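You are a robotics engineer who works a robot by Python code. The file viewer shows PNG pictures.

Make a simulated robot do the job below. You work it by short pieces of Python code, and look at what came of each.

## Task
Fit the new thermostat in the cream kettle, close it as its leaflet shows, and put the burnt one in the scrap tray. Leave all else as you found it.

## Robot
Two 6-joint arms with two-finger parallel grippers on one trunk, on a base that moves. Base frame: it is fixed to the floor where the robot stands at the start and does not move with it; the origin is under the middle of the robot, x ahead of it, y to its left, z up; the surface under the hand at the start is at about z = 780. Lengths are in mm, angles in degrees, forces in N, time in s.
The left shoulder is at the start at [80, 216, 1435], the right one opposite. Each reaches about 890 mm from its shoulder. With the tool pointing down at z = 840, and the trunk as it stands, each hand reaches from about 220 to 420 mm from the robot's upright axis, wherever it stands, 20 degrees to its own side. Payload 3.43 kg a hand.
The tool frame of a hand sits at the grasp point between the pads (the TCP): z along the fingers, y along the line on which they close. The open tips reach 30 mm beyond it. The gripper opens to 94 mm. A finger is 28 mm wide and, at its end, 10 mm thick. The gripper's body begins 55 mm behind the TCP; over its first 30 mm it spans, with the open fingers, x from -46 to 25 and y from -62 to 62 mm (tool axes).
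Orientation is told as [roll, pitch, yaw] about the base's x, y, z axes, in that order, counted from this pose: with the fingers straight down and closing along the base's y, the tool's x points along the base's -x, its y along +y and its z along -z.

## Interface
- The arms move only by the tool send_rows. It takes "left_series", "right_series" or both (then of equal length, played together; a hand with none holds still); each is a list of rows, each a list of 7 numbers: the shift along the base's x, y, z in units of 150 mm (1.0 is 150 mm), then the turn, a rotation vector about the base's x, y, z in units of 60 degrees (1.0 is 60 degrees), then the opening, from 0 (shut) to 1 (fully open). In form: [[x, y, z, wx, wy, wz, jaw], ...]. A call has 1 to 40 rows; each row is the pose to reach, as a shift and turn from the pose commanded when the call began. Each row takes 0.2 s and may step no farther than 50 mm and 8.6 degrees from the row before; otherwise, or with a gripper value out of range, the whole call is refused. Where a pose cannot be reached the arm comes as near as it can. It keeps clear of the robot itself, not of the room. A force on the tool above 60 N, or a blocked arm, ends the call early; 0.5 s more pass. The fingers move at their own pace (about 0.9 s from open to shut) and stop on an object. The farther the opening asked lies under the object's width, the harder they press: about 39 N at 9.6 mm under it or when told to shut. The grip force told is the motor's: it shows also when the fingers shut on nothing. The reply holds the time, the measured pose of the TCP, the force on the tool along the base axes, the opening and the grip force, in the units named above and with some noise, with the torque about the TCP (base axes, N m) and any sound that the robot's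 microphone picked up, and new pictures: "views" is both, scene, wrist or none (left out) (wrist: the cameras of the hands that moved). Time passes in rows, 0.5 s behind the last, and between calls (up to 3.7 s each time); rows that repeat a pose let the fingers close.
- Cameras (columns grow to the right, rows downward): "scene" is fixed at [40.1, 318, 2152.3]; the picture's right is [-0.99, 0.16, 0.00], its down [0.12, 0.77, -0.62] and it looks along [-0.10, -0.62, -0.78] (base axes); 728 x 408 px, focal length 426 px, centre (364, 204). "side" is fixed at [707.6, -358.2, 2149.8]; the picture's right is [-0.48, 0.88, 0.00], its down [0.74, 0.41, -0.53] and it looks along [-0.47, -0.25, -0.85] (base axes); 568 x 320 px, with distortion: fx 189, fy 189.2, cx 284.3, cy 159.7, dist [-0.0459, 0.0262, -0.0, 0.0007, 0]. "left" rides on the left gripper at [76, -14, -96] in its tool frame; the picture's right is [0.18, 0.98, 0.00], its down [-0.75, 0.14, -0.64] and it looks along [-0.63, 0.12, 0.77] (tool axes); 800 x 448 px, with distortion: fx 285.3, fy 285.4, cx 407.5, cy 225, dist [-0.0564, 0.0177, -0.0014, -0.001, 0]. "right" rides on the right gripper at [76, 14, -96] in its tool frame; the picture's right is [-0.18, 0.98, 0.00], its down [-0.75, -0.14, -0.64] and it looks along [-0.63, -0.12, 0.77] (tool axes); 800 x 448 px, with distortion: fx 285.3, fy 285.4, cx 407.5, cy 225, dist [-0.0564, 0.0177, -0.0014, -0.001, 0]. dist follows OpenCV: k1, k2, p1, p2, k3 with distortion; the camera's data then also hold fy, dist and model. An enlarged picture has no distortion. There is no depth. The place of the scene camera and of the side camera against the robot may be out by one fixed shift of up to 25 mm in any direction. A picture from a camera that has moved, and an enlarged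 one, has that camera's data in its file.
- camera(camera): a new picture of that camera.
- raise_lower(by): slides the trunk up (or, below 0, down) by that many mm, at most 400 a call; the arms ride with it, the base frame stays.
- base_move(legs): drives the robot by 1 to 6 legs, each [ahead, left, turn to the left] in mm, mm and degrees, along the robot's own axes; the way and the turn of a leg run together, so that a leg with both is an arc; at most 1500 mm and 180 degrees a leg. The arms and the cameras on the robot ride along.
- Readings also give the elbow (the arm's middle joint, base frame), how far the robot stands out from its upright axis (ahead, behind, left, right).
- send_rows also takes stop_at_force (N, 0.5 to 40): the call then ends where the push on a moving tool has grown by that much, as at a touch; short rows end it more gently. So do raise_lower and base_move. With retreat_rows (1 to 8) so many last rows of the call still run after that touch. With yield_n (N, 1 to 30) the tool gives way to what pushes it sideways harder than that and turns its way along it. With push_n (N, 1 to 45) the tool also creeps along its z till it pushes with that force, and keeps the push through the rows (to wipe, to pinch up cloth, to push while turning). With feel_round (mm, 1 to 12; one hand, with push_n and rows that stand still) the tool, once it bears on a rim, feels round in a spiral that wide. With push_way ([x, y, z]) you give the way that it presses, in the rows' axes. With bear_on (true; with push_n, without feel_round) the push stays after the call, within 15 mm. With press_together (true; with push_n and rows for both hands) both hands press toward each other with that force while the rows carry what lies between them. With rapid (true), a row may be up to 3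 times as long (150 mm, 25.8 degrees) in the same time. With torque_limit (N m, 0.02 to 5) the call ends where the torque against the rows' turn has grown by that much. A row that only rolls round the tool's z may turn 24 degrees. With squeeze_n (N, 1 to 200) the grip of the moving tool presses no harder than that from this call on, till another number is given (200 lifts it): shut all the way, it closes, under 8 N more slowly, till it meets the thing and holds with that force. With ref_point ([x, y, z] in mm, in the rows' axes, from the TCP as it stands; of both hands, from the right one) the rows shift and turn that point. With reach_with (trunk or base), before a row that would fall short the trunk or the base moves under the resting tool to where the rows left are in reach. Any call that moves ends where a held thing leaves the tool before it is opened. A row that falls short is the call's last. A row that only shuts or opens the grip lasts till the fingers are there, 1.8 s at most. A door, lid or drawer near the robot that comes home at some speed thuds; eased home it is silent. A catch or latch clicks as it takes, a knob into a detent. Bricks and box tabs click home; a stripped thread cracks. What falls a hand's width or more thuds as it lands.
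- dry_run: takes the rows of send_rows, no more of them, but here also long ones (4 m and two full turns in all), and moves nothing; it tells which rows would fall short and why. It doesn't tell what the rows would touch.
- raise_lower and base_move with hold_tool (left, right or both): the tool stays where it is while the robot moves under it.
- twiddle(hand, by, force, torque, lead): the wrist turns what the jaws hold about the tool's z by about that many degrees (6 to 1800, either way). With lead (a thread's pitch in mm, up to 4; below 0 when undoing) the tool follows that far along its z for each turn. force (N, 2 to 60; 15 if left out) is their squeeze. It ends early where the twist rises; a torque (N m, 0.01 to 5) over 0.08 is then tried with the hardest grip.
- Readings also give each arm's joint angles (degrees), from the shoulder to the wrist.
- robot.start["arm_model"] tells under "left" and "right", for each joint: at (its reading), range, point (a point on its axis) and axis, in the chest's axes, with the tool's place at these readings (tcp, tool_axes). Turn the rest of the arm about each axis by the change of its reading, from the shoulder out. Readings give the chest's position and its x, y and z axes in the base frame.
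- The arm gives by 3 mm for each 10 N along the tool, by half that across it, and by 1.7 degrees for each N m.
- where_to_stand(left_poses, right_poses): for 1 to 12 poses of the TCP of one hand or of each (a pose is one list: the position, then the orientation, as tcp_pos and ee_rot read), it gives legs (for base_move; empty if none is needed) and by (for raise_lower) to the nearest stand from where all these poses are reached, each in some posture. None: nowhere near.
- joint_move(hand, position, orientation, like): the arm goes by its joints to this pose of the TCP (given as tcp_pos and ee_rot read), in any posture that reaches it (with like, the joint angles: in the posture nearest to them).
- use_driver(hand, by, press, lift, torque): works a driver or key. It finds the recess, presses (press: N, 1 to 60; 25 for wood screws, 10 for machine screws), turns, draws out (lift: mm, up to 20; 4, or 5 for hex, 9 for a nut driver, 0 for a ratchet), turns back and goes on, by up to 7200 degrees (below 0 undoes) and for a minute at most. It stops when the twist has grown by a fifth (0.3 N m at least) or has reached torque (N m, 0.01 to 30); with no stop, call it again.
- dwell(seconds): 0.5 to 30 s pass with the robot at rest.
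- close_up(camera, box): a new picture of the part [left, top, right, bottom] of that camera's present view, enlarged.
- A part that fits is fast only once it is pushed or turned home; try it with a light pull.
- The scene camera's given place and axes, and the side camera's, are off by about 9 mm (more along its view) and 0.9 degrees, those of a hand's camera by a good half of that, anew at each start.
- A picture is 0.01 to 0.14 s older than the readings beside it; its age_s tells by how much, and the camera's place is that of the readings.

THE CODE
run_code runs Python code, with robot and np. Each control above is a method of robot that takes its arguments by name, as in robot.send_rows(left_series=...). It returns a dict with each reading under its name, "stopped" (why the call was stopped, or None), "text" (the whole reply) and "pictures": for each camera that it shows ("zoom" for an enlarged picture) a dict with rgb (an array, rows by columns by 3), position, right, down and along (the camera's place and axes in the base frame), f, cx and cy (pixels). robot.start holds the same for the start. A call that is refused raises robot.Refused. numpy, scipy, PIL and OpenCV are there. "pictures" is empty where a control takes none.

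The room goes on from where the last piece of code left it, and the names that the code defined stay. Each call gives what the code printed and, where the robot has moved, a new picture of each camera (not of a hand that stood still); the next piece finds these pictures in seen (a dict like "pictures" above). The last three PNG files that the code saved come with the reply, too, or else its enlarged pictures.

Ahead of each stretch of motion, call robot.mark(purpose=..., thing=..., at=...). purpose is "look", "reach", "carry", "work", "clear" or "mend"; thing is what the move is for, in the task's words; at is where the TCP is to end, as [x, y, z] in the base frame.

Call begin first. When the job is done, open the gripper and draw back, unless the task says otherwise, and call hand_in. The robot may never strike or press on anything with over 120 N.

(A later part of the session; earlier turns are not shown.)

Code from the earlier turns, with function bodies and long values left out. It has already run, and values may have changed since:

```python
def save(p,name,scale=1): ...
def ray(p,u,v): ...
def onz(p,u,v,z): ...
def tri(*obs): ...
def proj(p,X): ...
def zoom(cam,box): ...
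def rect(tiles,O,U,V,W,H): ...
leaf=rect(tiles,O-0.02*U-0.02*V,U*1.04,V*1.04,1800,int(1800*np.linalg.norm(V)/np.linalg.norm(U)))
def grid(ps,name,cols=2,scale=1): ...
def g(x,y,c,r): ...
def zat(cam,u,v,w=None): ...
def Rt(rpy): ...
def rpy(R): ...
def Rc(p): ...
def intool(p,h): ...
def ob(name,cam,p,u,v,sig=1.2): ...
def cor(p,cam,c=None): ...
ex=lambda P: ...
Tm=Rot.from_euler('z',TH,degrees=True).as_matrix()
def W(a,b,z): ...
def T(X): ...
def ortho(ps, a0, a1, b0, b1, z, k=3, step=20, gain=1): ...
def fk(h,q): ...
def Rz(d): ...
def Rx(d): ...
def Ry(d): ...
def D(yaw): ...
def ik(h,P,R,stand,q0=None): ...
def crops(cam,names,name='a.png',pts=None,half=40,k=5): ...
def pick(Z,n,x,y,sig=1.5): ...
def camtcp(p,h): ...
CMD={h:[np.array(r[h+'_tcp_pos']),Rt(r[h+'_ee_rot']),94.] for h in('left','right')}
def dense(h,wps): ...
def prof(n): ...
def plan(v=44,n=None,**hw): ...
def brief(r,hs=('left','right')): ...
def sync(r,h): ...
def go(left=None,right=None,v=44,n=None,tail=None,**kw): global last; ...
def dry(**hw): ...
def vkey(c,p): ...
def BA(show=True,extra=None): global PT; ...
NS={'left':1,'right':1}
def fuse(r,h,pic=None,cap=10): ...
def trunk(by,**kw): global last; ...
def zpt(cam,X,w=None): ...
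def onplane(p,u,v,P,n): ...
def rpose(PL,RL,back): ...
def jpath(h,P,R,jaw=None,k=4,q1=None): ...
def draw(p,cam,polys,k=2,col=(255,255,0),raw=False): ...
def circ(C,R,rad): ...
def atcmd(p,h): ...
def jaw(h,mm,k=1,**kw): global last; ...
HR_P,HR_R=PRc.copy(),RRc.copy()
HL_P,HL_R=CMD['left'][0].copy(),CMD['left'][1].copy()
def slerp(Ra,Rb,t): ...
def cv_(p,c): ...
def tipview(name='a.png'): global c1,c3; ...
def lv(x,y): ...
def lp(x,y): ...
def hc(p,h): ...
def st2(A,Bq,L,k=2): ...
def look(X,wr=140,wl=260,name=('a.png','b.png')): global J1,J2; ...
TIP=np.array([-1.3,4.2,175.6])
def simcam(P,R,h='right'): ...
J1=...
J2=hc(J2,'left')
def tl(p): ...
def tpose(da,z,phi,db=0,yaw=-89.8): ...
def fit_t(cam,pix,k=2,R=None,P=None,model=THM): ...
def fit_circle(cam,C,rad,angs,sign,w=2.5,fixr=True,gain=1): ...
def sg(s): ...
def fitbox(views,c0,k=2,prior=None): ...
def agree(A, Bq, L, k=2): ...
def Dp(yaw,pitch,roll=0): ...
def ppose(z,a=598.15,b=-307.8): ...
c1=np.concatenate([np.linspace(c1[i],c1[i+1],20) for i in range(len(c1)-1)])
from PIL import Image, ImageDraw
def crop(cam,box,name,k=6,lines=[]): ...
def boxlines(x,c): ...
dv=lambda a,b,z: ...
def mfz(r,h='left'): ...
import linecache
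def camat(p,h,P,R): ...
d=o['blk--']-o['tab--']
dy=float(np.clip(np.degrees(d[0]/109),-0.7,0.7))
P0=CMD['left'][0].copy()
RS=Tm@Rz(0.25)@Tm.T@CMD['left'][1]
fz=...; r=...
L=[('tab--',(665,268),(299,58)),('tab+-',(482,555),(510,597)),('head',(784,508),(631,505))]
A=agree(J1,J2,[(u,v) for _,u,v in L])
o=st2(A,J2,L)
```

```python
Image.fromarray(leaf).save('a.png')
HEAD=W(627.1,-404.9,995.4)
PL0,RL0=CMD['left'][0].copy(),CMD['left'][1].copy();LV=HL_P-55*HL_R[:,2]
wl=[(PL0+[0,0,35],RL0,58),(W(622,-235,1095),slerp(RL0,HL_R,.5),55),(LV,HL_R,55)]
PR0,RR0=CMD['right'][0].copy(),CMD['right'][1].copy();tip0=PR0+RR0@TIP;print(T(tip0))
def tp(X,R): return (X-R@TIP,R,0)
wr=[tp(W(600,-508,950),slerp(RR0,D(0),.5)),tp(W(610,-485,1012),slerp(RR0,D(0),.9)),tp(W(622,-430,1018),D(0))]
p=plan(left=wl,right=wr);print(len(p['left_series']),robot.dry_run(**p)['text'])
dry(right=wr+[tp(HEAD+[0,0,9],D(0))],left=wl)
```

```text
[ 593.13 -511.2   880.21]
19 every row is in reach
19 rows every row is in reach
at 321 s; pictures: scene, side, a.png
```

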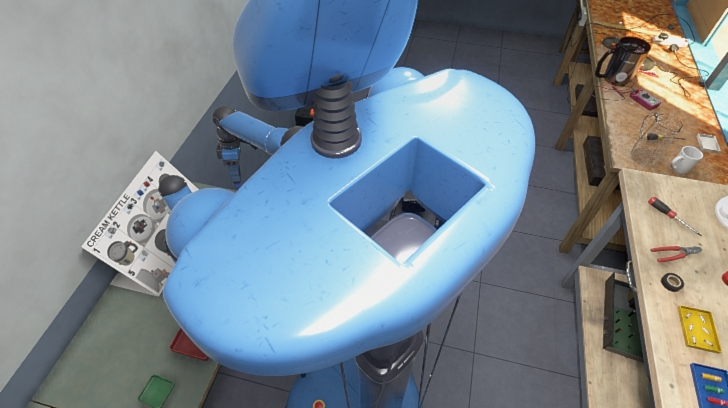

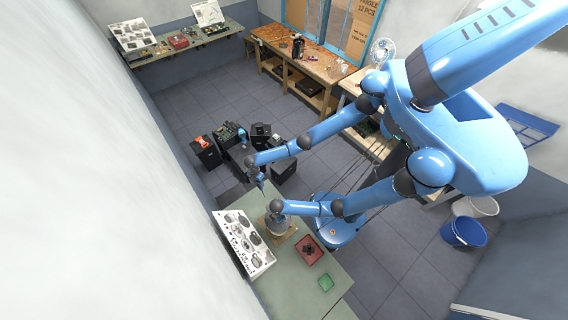

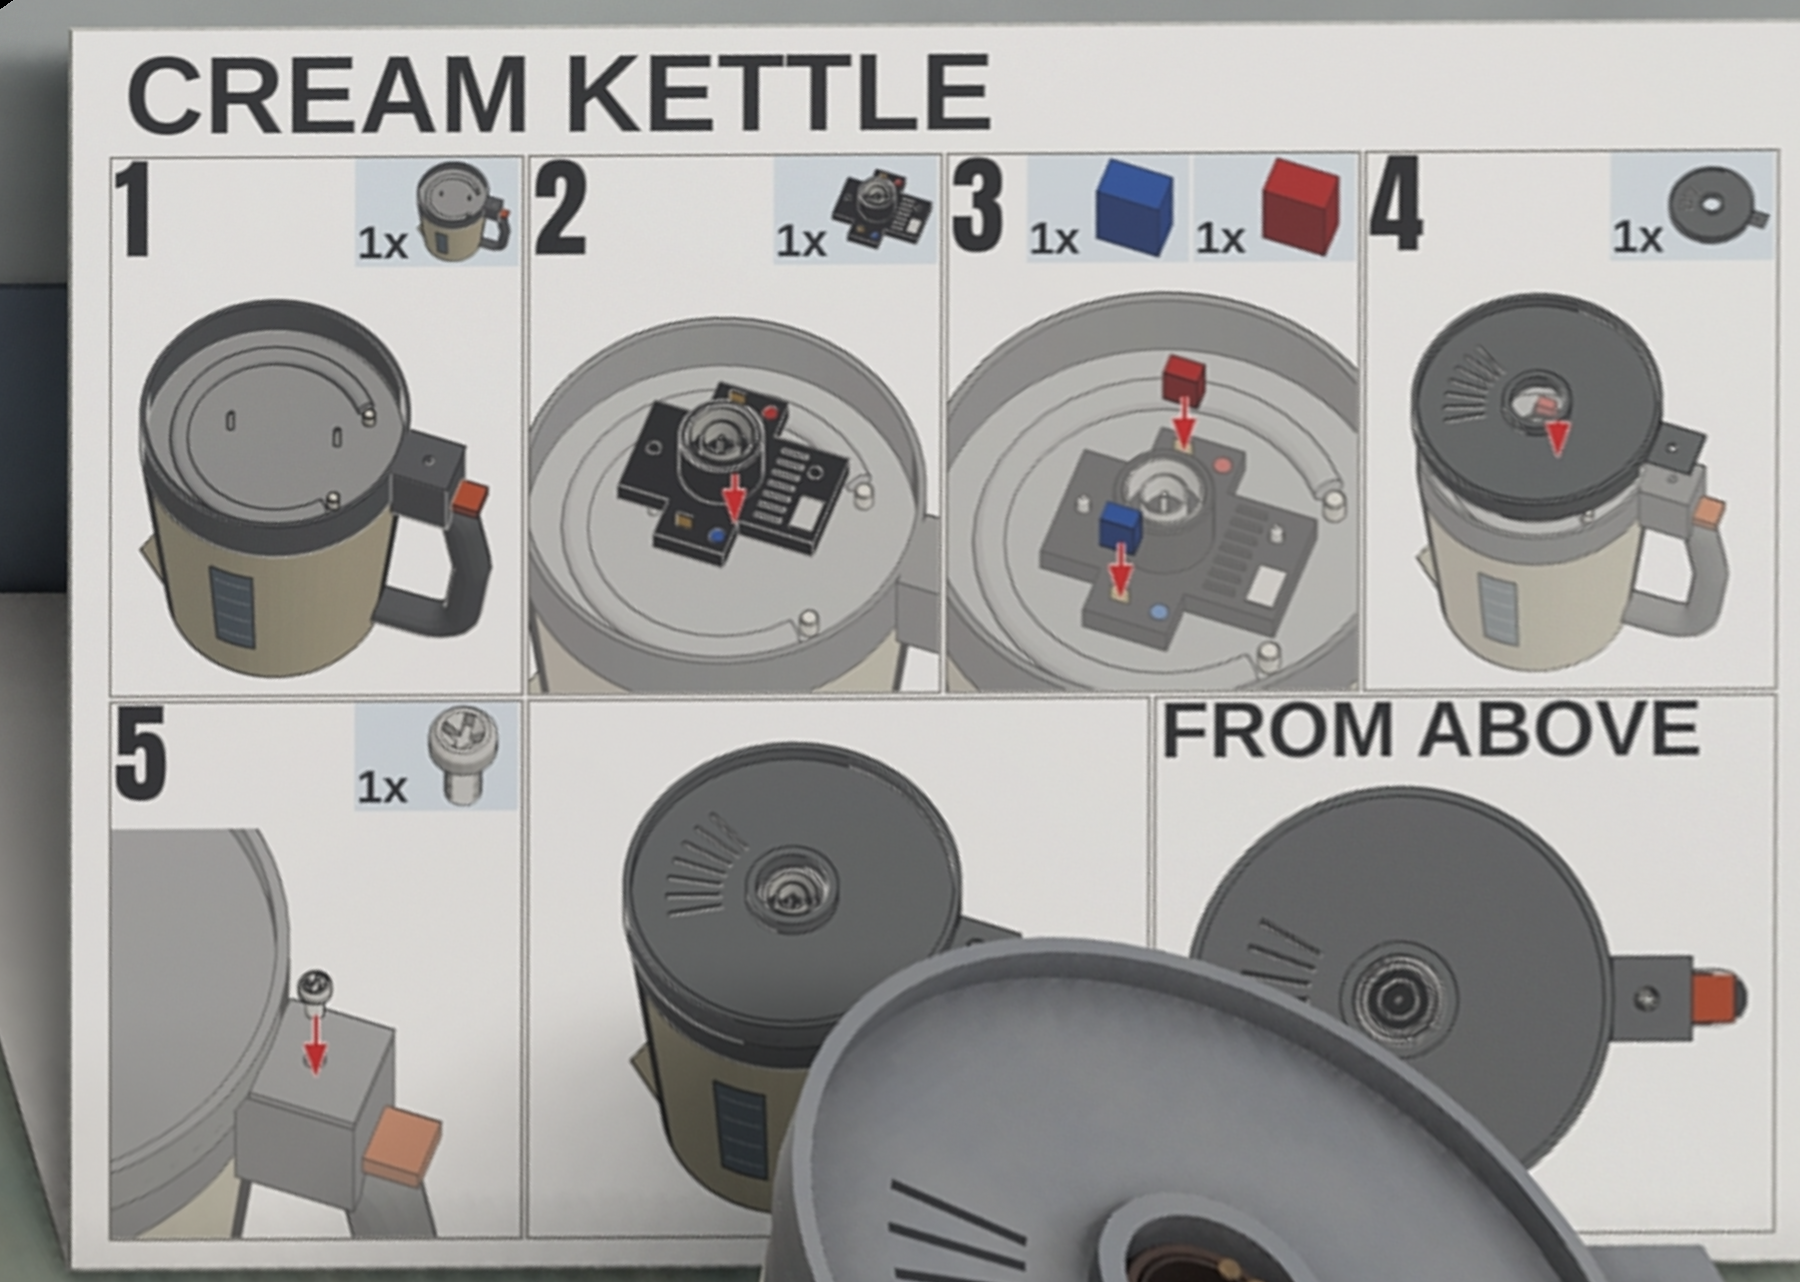

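```python
robot.mark(purpose='clear',thing='kettle cover',at=LV.tolist())
r=jaw('left',58)
wr2=wr+[tp(HEAD+[0,0,9],D(0))]
robot.mark(purpose='reach',thing='cover screw',at=wr2[-1][0].tolist())
r=go(left=wl,right=wr2)
look(HEAD,110,110)
```

```text
left T [ 629.71 -310.76 1016.7 ] rot [0.0, 0.2, -25.8] F [ 0.37  0.16 -0.6 ] M [-0.01  0.01 -0.03] w 58.0 0.1 q [-8.3, 25.8, 0.0, 76.1, 0.1, -102.0, 36.2]
t 322.0 chest [-2.9, -146.3, 1503.1] ['left_mean force: [-0.5, 0.24, -0.99]', 'right_mean force: [0.01, 0.05, -0.73]', "left joints allow a turn about the tool's z of: [200.0, -130.0]"]
left T [ 612.09 -125.95 1162.  ] rot [27.8, -30.5, -144.0] F [0.15 0.93 0.3 ] M [-0.01 -0.   -0.01] w 54.9 0.0 q [29.5, 6.1, 0.0, 123.2, 41.4, -109.9, -90.6]
right T [ 626.73 -410.31 1178.9 ] rot [0.3, -0.2, -23.1] F [ 0.05  0.13 -1.2 ] M [-0.01 -0.03 -0.02] w 29.5 38.8 q [-26.0, 50.8, 0.0, 60.7, 0.3, -111.3, -4.4]
t 326.2 chest [-2.9, -146.3, 1503.1] ["left joints allow a turn about the tool's z of: [80.0, -260.0]", "right joints allow a turn about the tool's z of: [170.0, -160.0]"]
left est [ 612.4  -125.94 1162.13] [  27.9   -30.28 -143.95] [array([ 612.09, -125.95, 1162.  ]), array([ 611.71, -125.68, 1162.51])]
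right est [ 625.88 -409.21 1179.94] [  0.04  -0.03 -23.1 ] [array([ 626.73, -410.31, 1178.9 ]), array([ 625.95, -409.3 , 1180.3 ])]
at 326 s; pictures: scene, right, left, side, a.png, b.png
```

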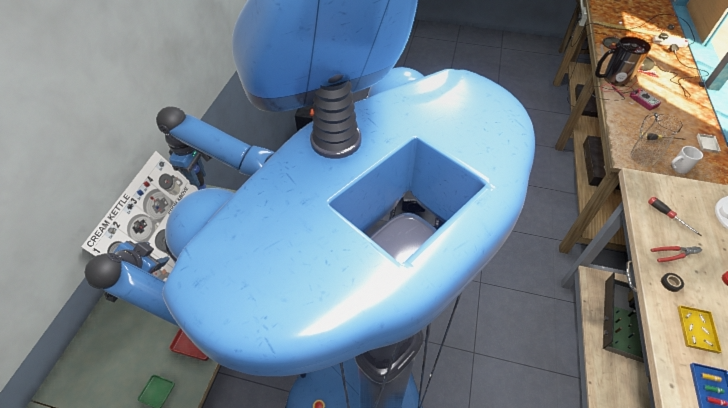

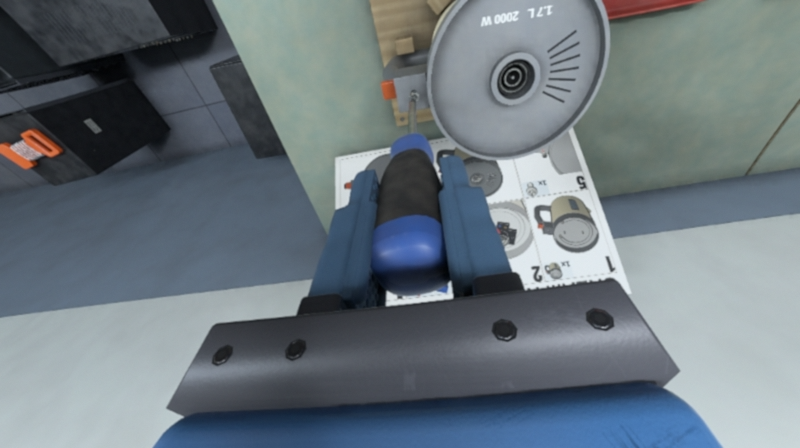

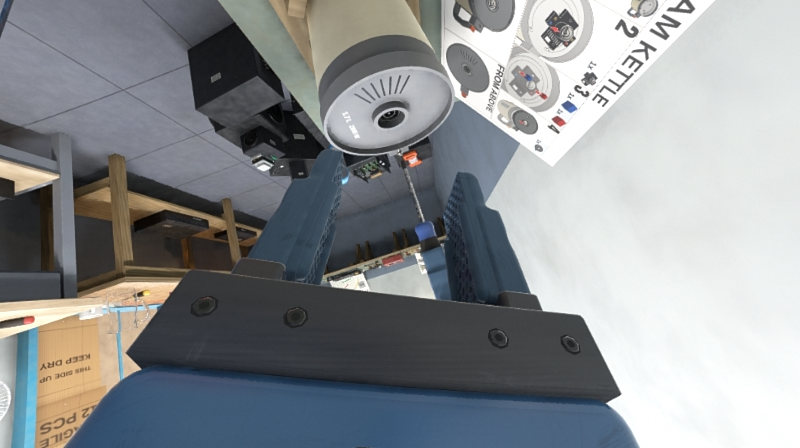

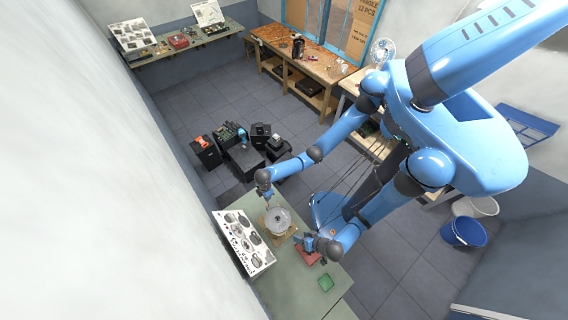

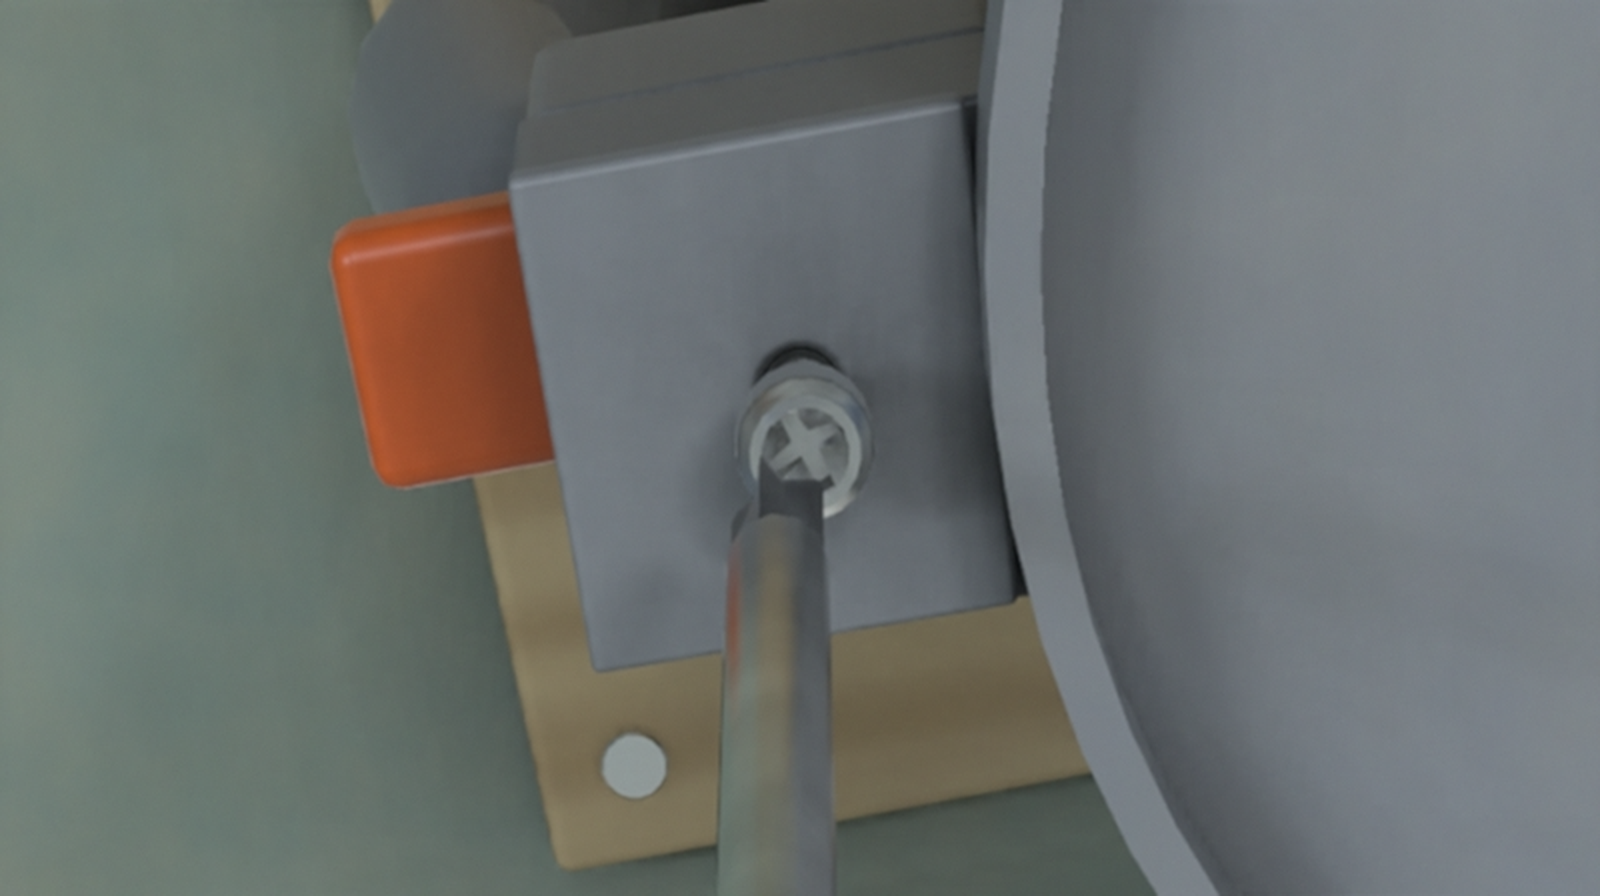

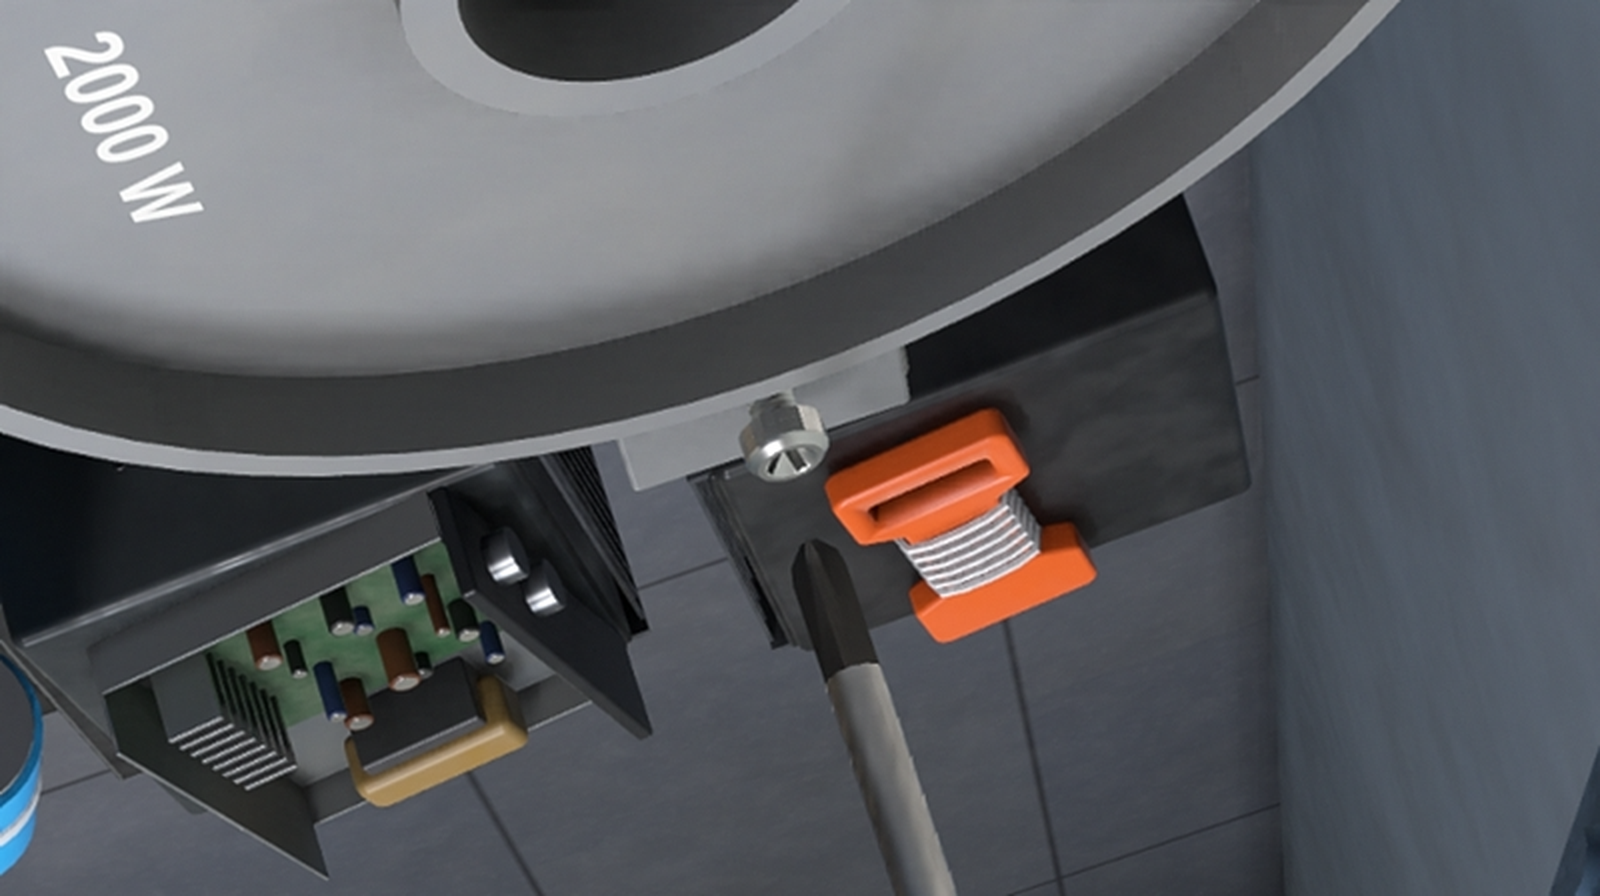

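```python
L=[('head',(806,447),(788,461)),('tab--',(510,183),(637,490)),('tab+-',(594,671),(911,402))]
Bq=agree(J2,J1,[(v,u) for _,u,v in L]);o=st2(J1,Bq,L+[('black',(777,565),(854,675))])
Xb=W(*o['black']);Xt=onplane(Bq,811/2,540/2,Xb,W(0,1,0));print('tip',T(Xt),'shaft',T(onplane(Bq,925/2,894/2,Xb,W(0,1,0))),'in tool',CMD['right'][1].T@(Xt-CMD['right'][0]))
print('off',o['head']-T(Xt))
```

```text
shift [-0.49  0.06 -0.14]
head [ 626.72 -405.05  993.87] [0.1, 0.1]
tab-- [ 610.08 -421.64  983.01] [0.0, 0.0]
tab+- [ 641.7  -422.64  983.24] [0.0, 0.0]
black [ 626.22 -407.21 1018.19] [0.1, 0.1]
tip [ 626.34 -407.21 1002.17] shaft [ 625.87 -407.21 1043.58] in tool [ -0.38   1.86 177.77]
off [ 0.38  2.16 -8.3 ]
at 326 s; pictures: none, as the robot has not moved
```

```python
PS=CMD['right'][0]+dv(0.3,2.2,-3)
robot.mark(purpose='work',thing='cover screw',at=(PS-[0,0,12]).tolist())
r=go(right=[(PS,D(0),0)])
PT['screw']=W(626.7,-405.0,988)
Jp=zpt('right',HEAD,110);save(Jp,'c.png',1)
r=robot.use_driver(hand='right',by=2200,press=10,lift=4)
last=r;brief(r,['right'])
tipview()
```

```text
right T [ 626.69 -407.93 1176.  ] rot [0.3, -0.1, -23.1] F [ 0.66  0.5  -1.4 ] M [ 0.   -0.01  0.01] w 29.5 39.2 q [-26.2, 50.6, 0.0, 60.5, 0.3, -110.9, -4.2]
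t 326.9 chest [-2.8, -146.2, 1503.1] ["right joints allow a turn about the tool's z of: [170.0, -160.0]"]
right T [ 626.78 -405.83 1168.8 ] rot [-0.6, -0.1, -154.2] F [ 0.64  0.27 -1.  ] M [-0.01  0.04 -0.01] w 29.5 38.3 q [-26.4, 50.6, 0.0, 59.1, 0.3, -110.2, 127.1]
t 374.2 chest [-2.7, -146.5, 1503.0] ['turned: 718.0']
[ 626.82 -406.01 1168.81]
at 374 s; pictures: scene, right, side, c.png, a.png
```

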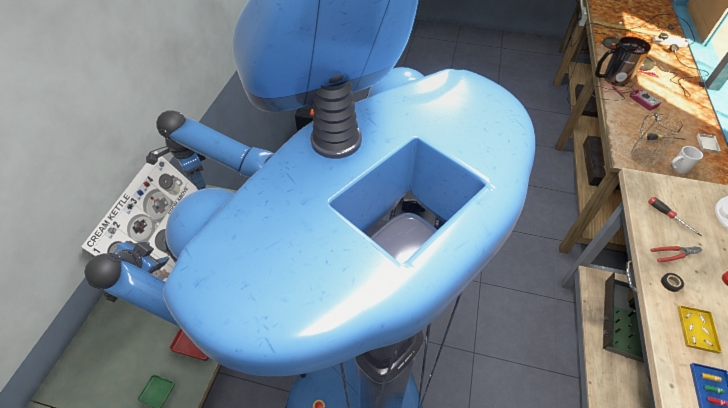

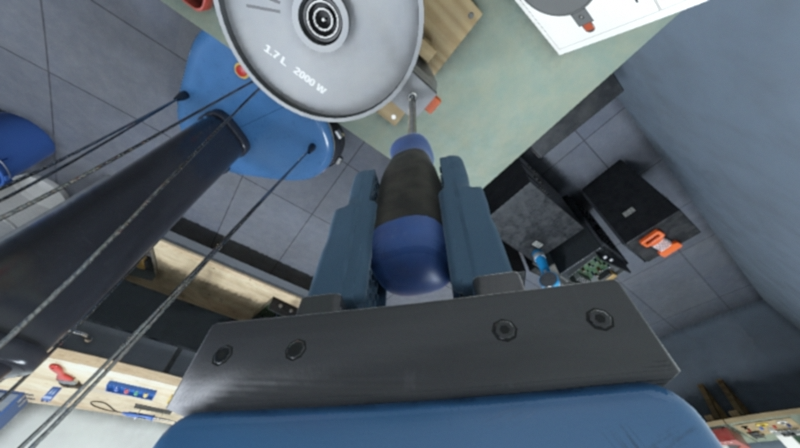

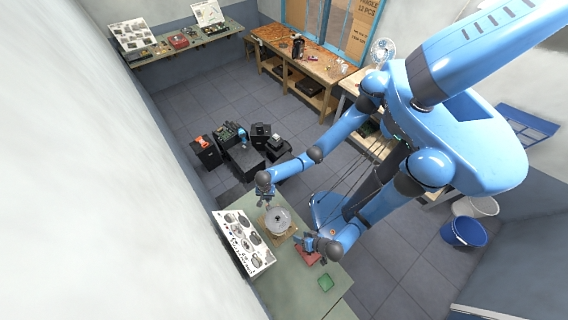

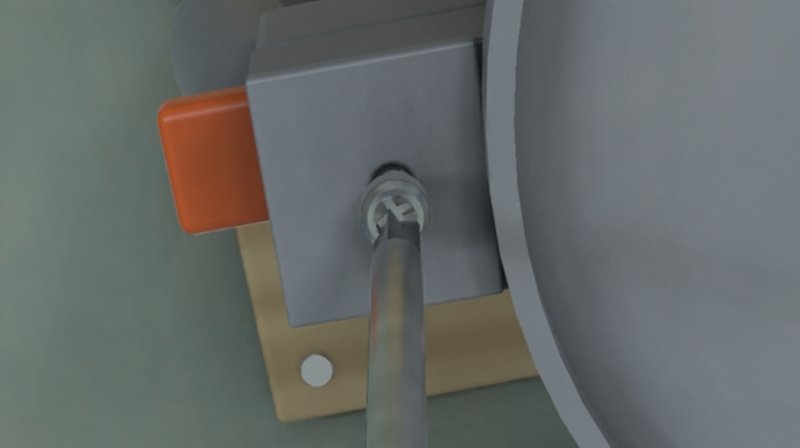

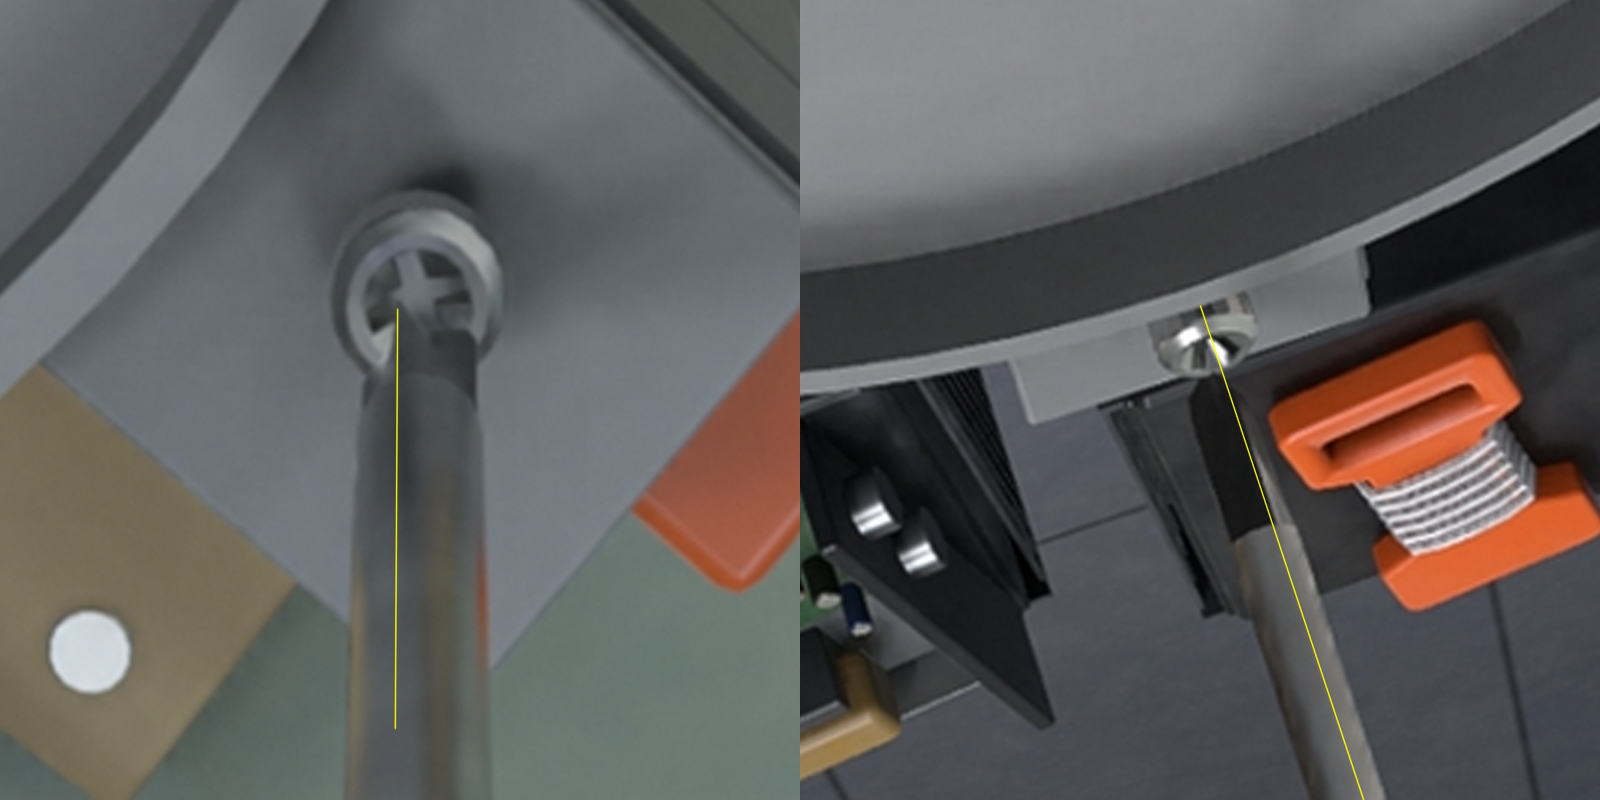

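```python
r=robot.use_driver(hand='right',by=1500,press=10,lift=4)
last=r;brief(r,['right'])
tipview()
```

```text
STOPPED the twist has grown
right T [ 627.74 -404.77 1160.5 ] rot [-0.2, 0.3, -112.6] F [0.21 2.05 1.3 ] M [ 0.19 -0.04 -0.01] w 30.6 38.6 q [-26.4, 50.4, 0.0, 58.2, 0.3, -108.8, 85.5]
t 412.3 chest [-3.2, -147.3, 1502.5] ['turned: 692.0']
[ 628.28 -404.9  1163.05]
at 412 s; pictures: scene, right, side, a.png
```

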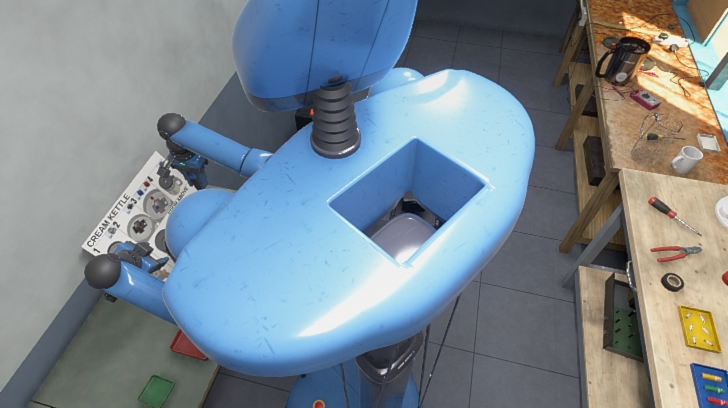

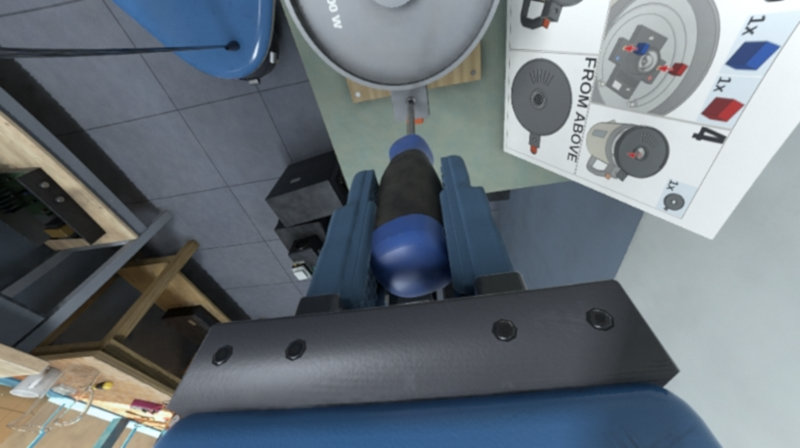

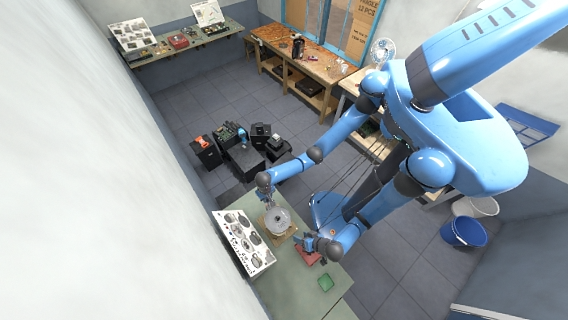

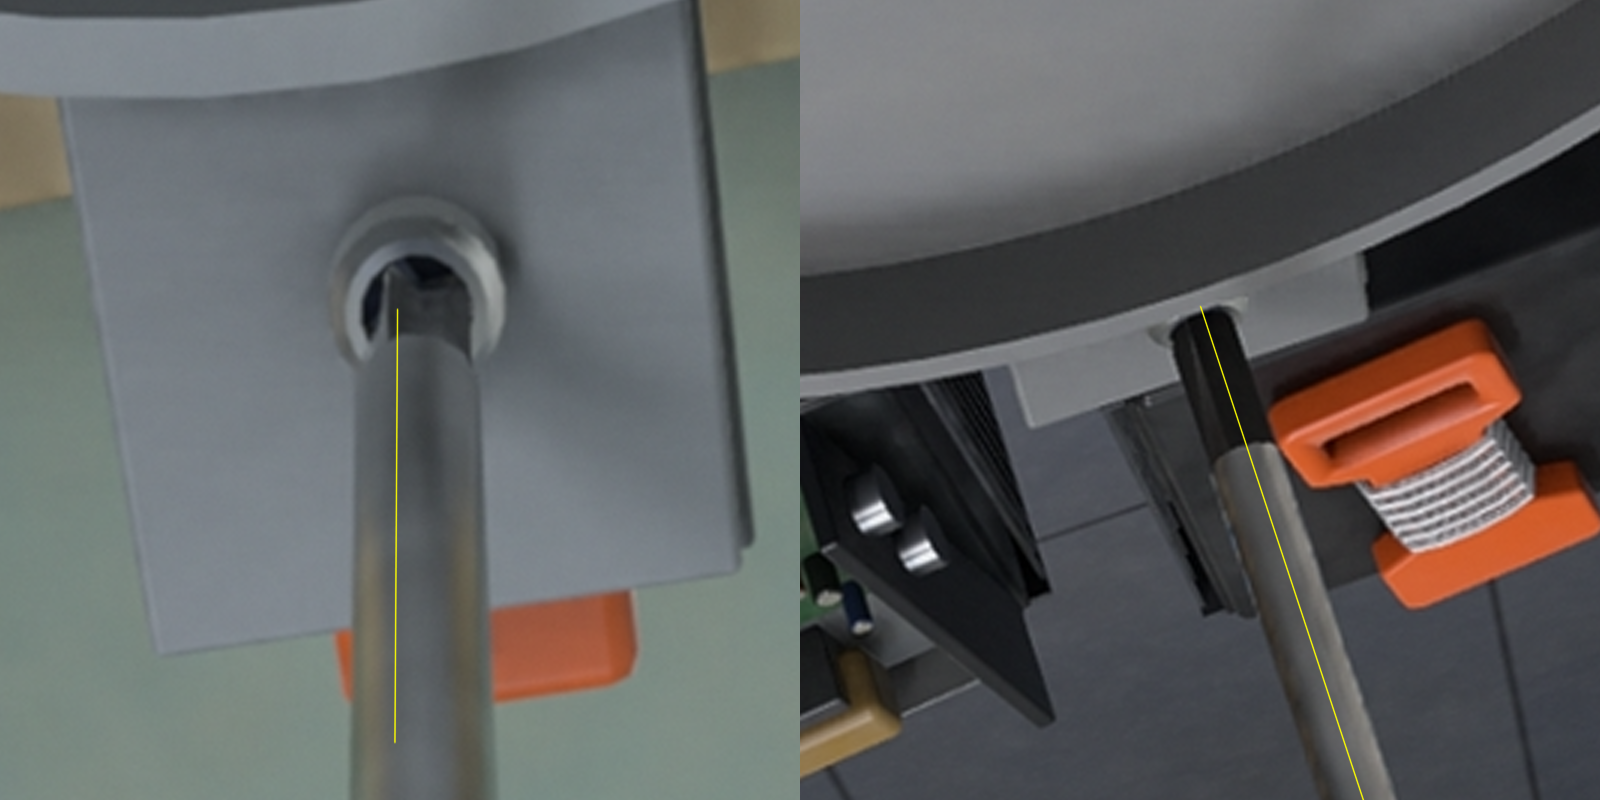

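```python
print(last['text'][-700:])
sync(last,'right');NS['right']=1;fuse(last,'right',c1)
P0,Rr=CMD['right'][0].copy(),CMD['right'][1].copy();CMD['right'][2]=0
robot.mark(purpose='clear',thing='cover screw',at=(P0+[0,0,22]).tolist())
r=go(right=[(P0+[0,0,22],Rr,0)],v=8)
look(PT['screw'],110,110)
```

```text
_force: 0.0
left_joint angles: [29.5, 6.2, 0.0, 123.1, 41.4, -109.9, -90.5]
left_elbow: [288.1, -112.7, 1145.9]
right_tcp_pos: [418.6, -618.6, 1160.5]
right_ee_rot: [-0.2, 0.3, -112.6]
right_contact_force: [1.0, 1.8, 1.3]
right_torque: [0.16, -0.11, -0.01]
right_width: 30.6
right_grip_force: 38.6
right_joint angles: [-26.4, 50.4, 0.0, 58.2, 0.3, -108.8, 85.5]
right_elbow: [139.8, -477.3, 1297.8]
trunk travel left (down, up): [-834.0, 6.0]
robot x, y, heading: [-6.9, -148.5, -53.8]
stands out: [685.0, 389.0, 445.0, 379.0]
chest position: [-3.2, -147.3, 1502.5]
chest axes: [[0.5923, -0.8057, -0.0006], [0.8057, 0.5923, -0.0003], [0.0006, -0.0003, 1.0]]
turned: 692.0
stopped: the twist has grown
right est [ 627.92 -404.81 1161.35] [  -0.23    0.33 -112.58] [array([ 627.74, -404.77, 1160.5 ]), array([ 628.28, -404.9 , 1163.05])]
right T [ 626.62 -406.22 1181.8 ] rot [-0.3, -0.2, -112.6] F [-1.46  0.36 -0.6 ] M [-0.02  0.    0.  ] w 30.6 39.2 q [-26.5, 51.4, 0.0, 59.9, -0.1, -111.5, 85.4]
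t 414.3 chest [-3.7, -147.3, 1502.7] ["right joints allow a turn about the tool's z of: [80.0, -250.0]"]
left est [ 612.66 -125.7  1162.24] [  27.85  -30.38 -143.92] [array([ 613.92, -125.39, 1162.7 ]), array([ 612.47, -125.06, 1162.23])]
right est [ 627.62 -405.1  1182.8 ] [  -0.26    0.16 -112.59] [array([ 626.62, -406.22, 1181.8 ]), array([ 627.73, -404.85, 1182.18])]
at 414 s; pictures: scene, right, side, a.png, b.png
```

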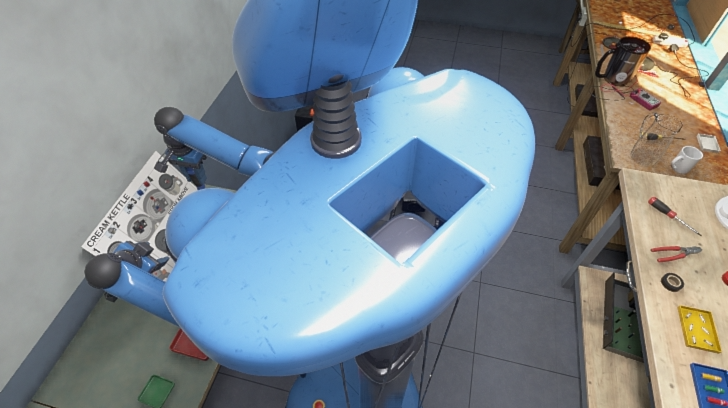

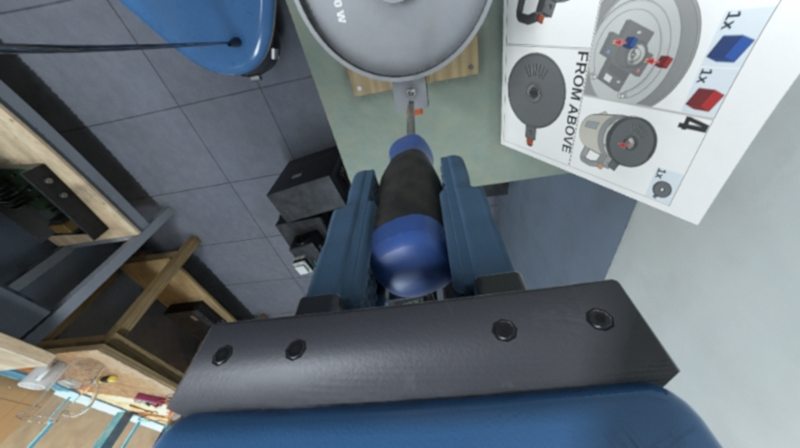

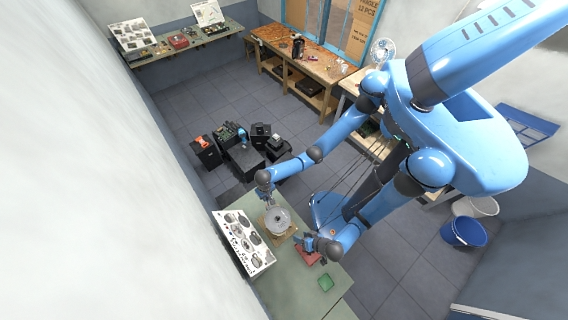

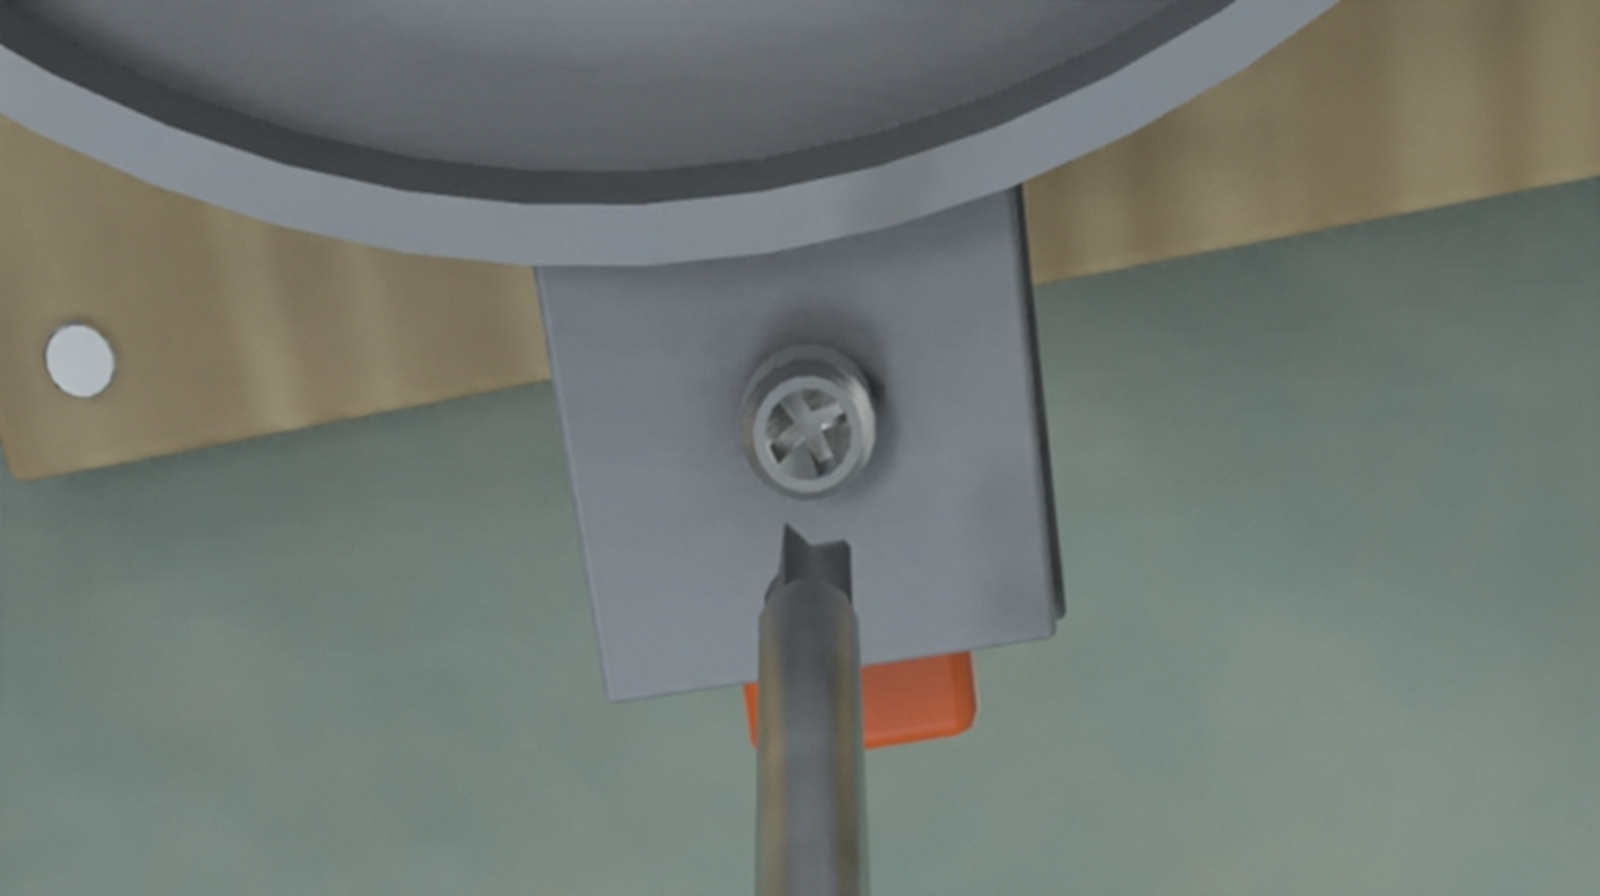

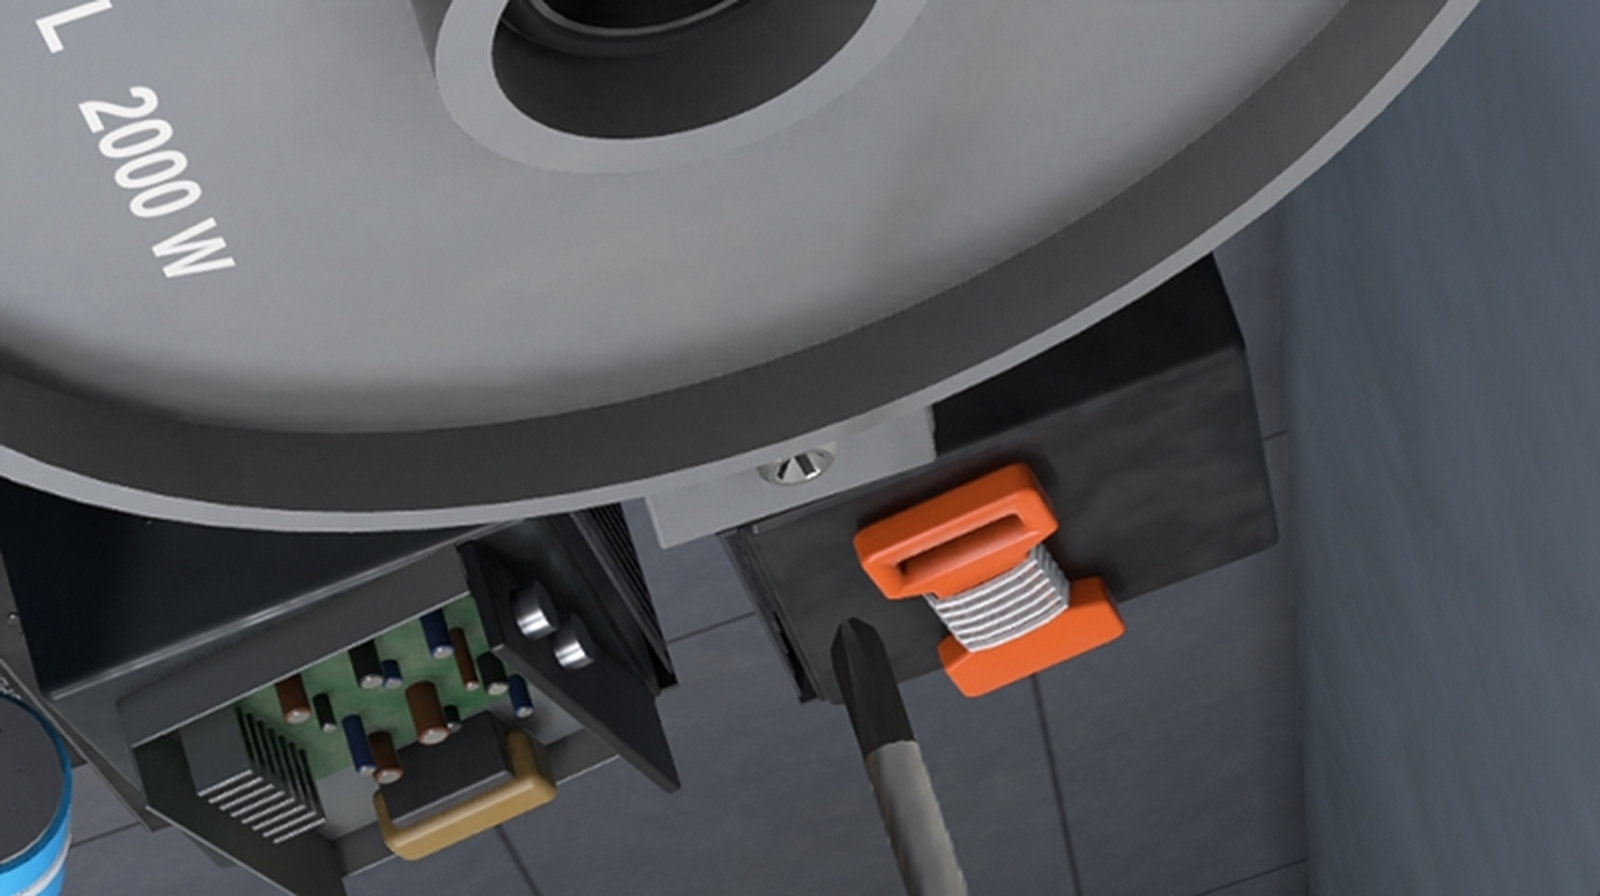

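```python
P0,Rr0=CMD['right'][0].copy(),CMD['right'][1].copy()
t0=P0+176*Rr0[:,2];t1_=HR_P+176*HR_R[:,2];print(T(t0),T(t1_),'left grip in right tool',HR_R.T@(HL_P-HR_P))
wr=[]
for t,u,dz in((.08,.12,16),(.34,.34,22),(.67,.67,12),(1,1,0)):
    Rr=slerp(Rr0,HR_R,u);wr.append((t0+(t1_-t0)*t+[0,0,dz]-176*Rr[:,2],Rr,0));print(T(wr[-1][0]),T(wr[-1][0]+176*Rr[:,2]))
# clearance of the driver from the waiting left fingers
Pl,Rl=CMD['left'][0],CMD['left'][1]
fp=np.array([Pl+Rl@[x,y,z] for x in(-14,0,14) for y in(-40,-27.5,27.5,40) for z in(0,15,30)])
pts=[(P0,Rr0)]+[(a,b) for a,b,_ in wr];dm=1e9
for (Pa,Ra),(Pb,Rb_) in zip(pts,pts[1:]):
    for s in np.linspace(0,1,12):
        P=Pa+(Pb-Pa)*s;R_=slerp(Ra,Rb_,s)
        for k in range(-30,177,5): dm=min(dm,np.min(np.linalg.norm(fp-(P+k*R_[:,2]),axis=1))-(16 if k<80 else 3))
print('clear',dm)
p=plan(right=wr,v=38);t=robot.dry_run(**p)['text'];print(len(p['right_series']),t)
if t.startswith('every') and dm>8:
    robot.mark(purpose='carry',thing='screwdriver',at=HR_P.tolist())
    r=go(right=wr,v=38)
    for h in CMD: fuse(r,h,robot.camera(camera=h)['pictures'][h])
    c3=zoom('left',[200,60,600,300]);save(c3,'a.png',1.5)
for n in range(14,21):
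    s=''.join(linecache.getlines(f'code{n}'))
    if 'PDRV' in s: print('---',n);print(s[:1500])
```

```text
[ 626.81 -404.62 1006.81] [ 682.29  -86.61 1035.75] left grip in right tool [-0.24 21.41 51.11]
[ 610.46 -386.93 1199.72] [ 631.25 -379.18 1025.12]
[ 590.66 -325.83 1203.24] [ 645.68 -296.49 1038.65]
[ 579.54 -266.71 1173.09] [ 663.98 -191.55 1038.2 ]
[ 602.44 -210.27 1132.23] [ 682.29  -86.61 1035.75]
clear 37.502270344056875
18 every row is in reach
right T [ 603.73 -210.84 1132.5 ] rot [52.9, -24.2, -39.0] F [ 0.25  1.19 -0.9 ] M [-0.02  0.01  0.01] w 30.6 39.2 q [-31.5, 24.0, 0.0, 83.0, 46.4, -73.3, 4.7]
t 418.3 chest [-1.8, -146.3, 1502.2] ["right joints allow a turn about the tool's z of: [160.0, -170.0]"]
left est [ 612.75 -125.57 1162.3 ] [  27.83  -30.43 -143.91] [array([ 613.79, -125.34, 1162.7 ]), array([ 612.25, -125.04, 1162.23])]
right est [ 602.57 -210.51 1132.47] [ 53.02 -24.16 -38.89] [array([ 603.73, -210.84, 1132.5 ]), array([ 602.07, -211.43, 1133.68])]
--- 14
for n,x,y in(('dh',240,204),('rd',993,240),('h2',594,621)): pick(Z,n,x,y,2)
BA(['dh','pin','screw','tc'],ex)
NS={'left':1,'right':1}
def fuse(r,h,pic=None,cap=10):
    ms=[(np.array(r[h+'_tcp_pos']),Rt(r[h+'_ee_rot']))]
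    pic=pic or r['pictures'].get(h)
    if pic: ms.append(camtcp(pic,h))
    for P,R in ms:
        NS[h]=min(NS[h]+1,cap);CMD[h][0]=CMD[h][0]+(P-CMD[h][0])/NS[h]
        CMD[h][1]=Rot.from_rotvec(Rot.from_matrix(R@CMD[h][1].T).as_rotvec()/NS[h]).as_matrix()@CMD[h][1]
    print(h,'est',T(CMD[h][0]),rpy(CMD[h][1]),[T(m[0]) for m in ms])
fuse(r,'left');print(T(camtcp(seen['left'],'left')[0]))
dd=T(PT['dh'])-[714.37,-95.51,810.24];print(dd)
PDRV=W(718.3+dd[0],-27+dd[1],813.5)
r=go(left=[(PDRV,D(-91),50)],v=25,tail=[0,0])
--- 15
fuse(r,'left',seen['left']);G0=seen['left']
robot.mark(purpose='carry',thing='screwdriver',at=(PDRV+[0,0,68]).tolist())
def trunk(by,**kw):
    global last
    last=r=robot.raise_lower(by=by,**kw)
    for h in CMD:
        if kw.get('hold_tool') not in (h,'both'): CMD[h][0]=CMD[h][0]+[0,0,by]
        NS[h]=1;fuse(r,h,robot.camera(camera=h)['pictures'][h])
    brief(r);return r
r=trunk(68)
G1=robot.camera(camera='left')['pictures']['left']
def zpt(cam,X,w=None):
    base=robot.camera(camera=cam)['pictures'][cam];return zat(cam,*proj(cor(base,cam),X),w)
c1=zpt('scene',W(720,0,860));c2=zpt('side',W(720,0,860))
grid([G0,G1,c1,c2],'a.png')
at 418 s; pictures: scene, right, side, a.png
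```

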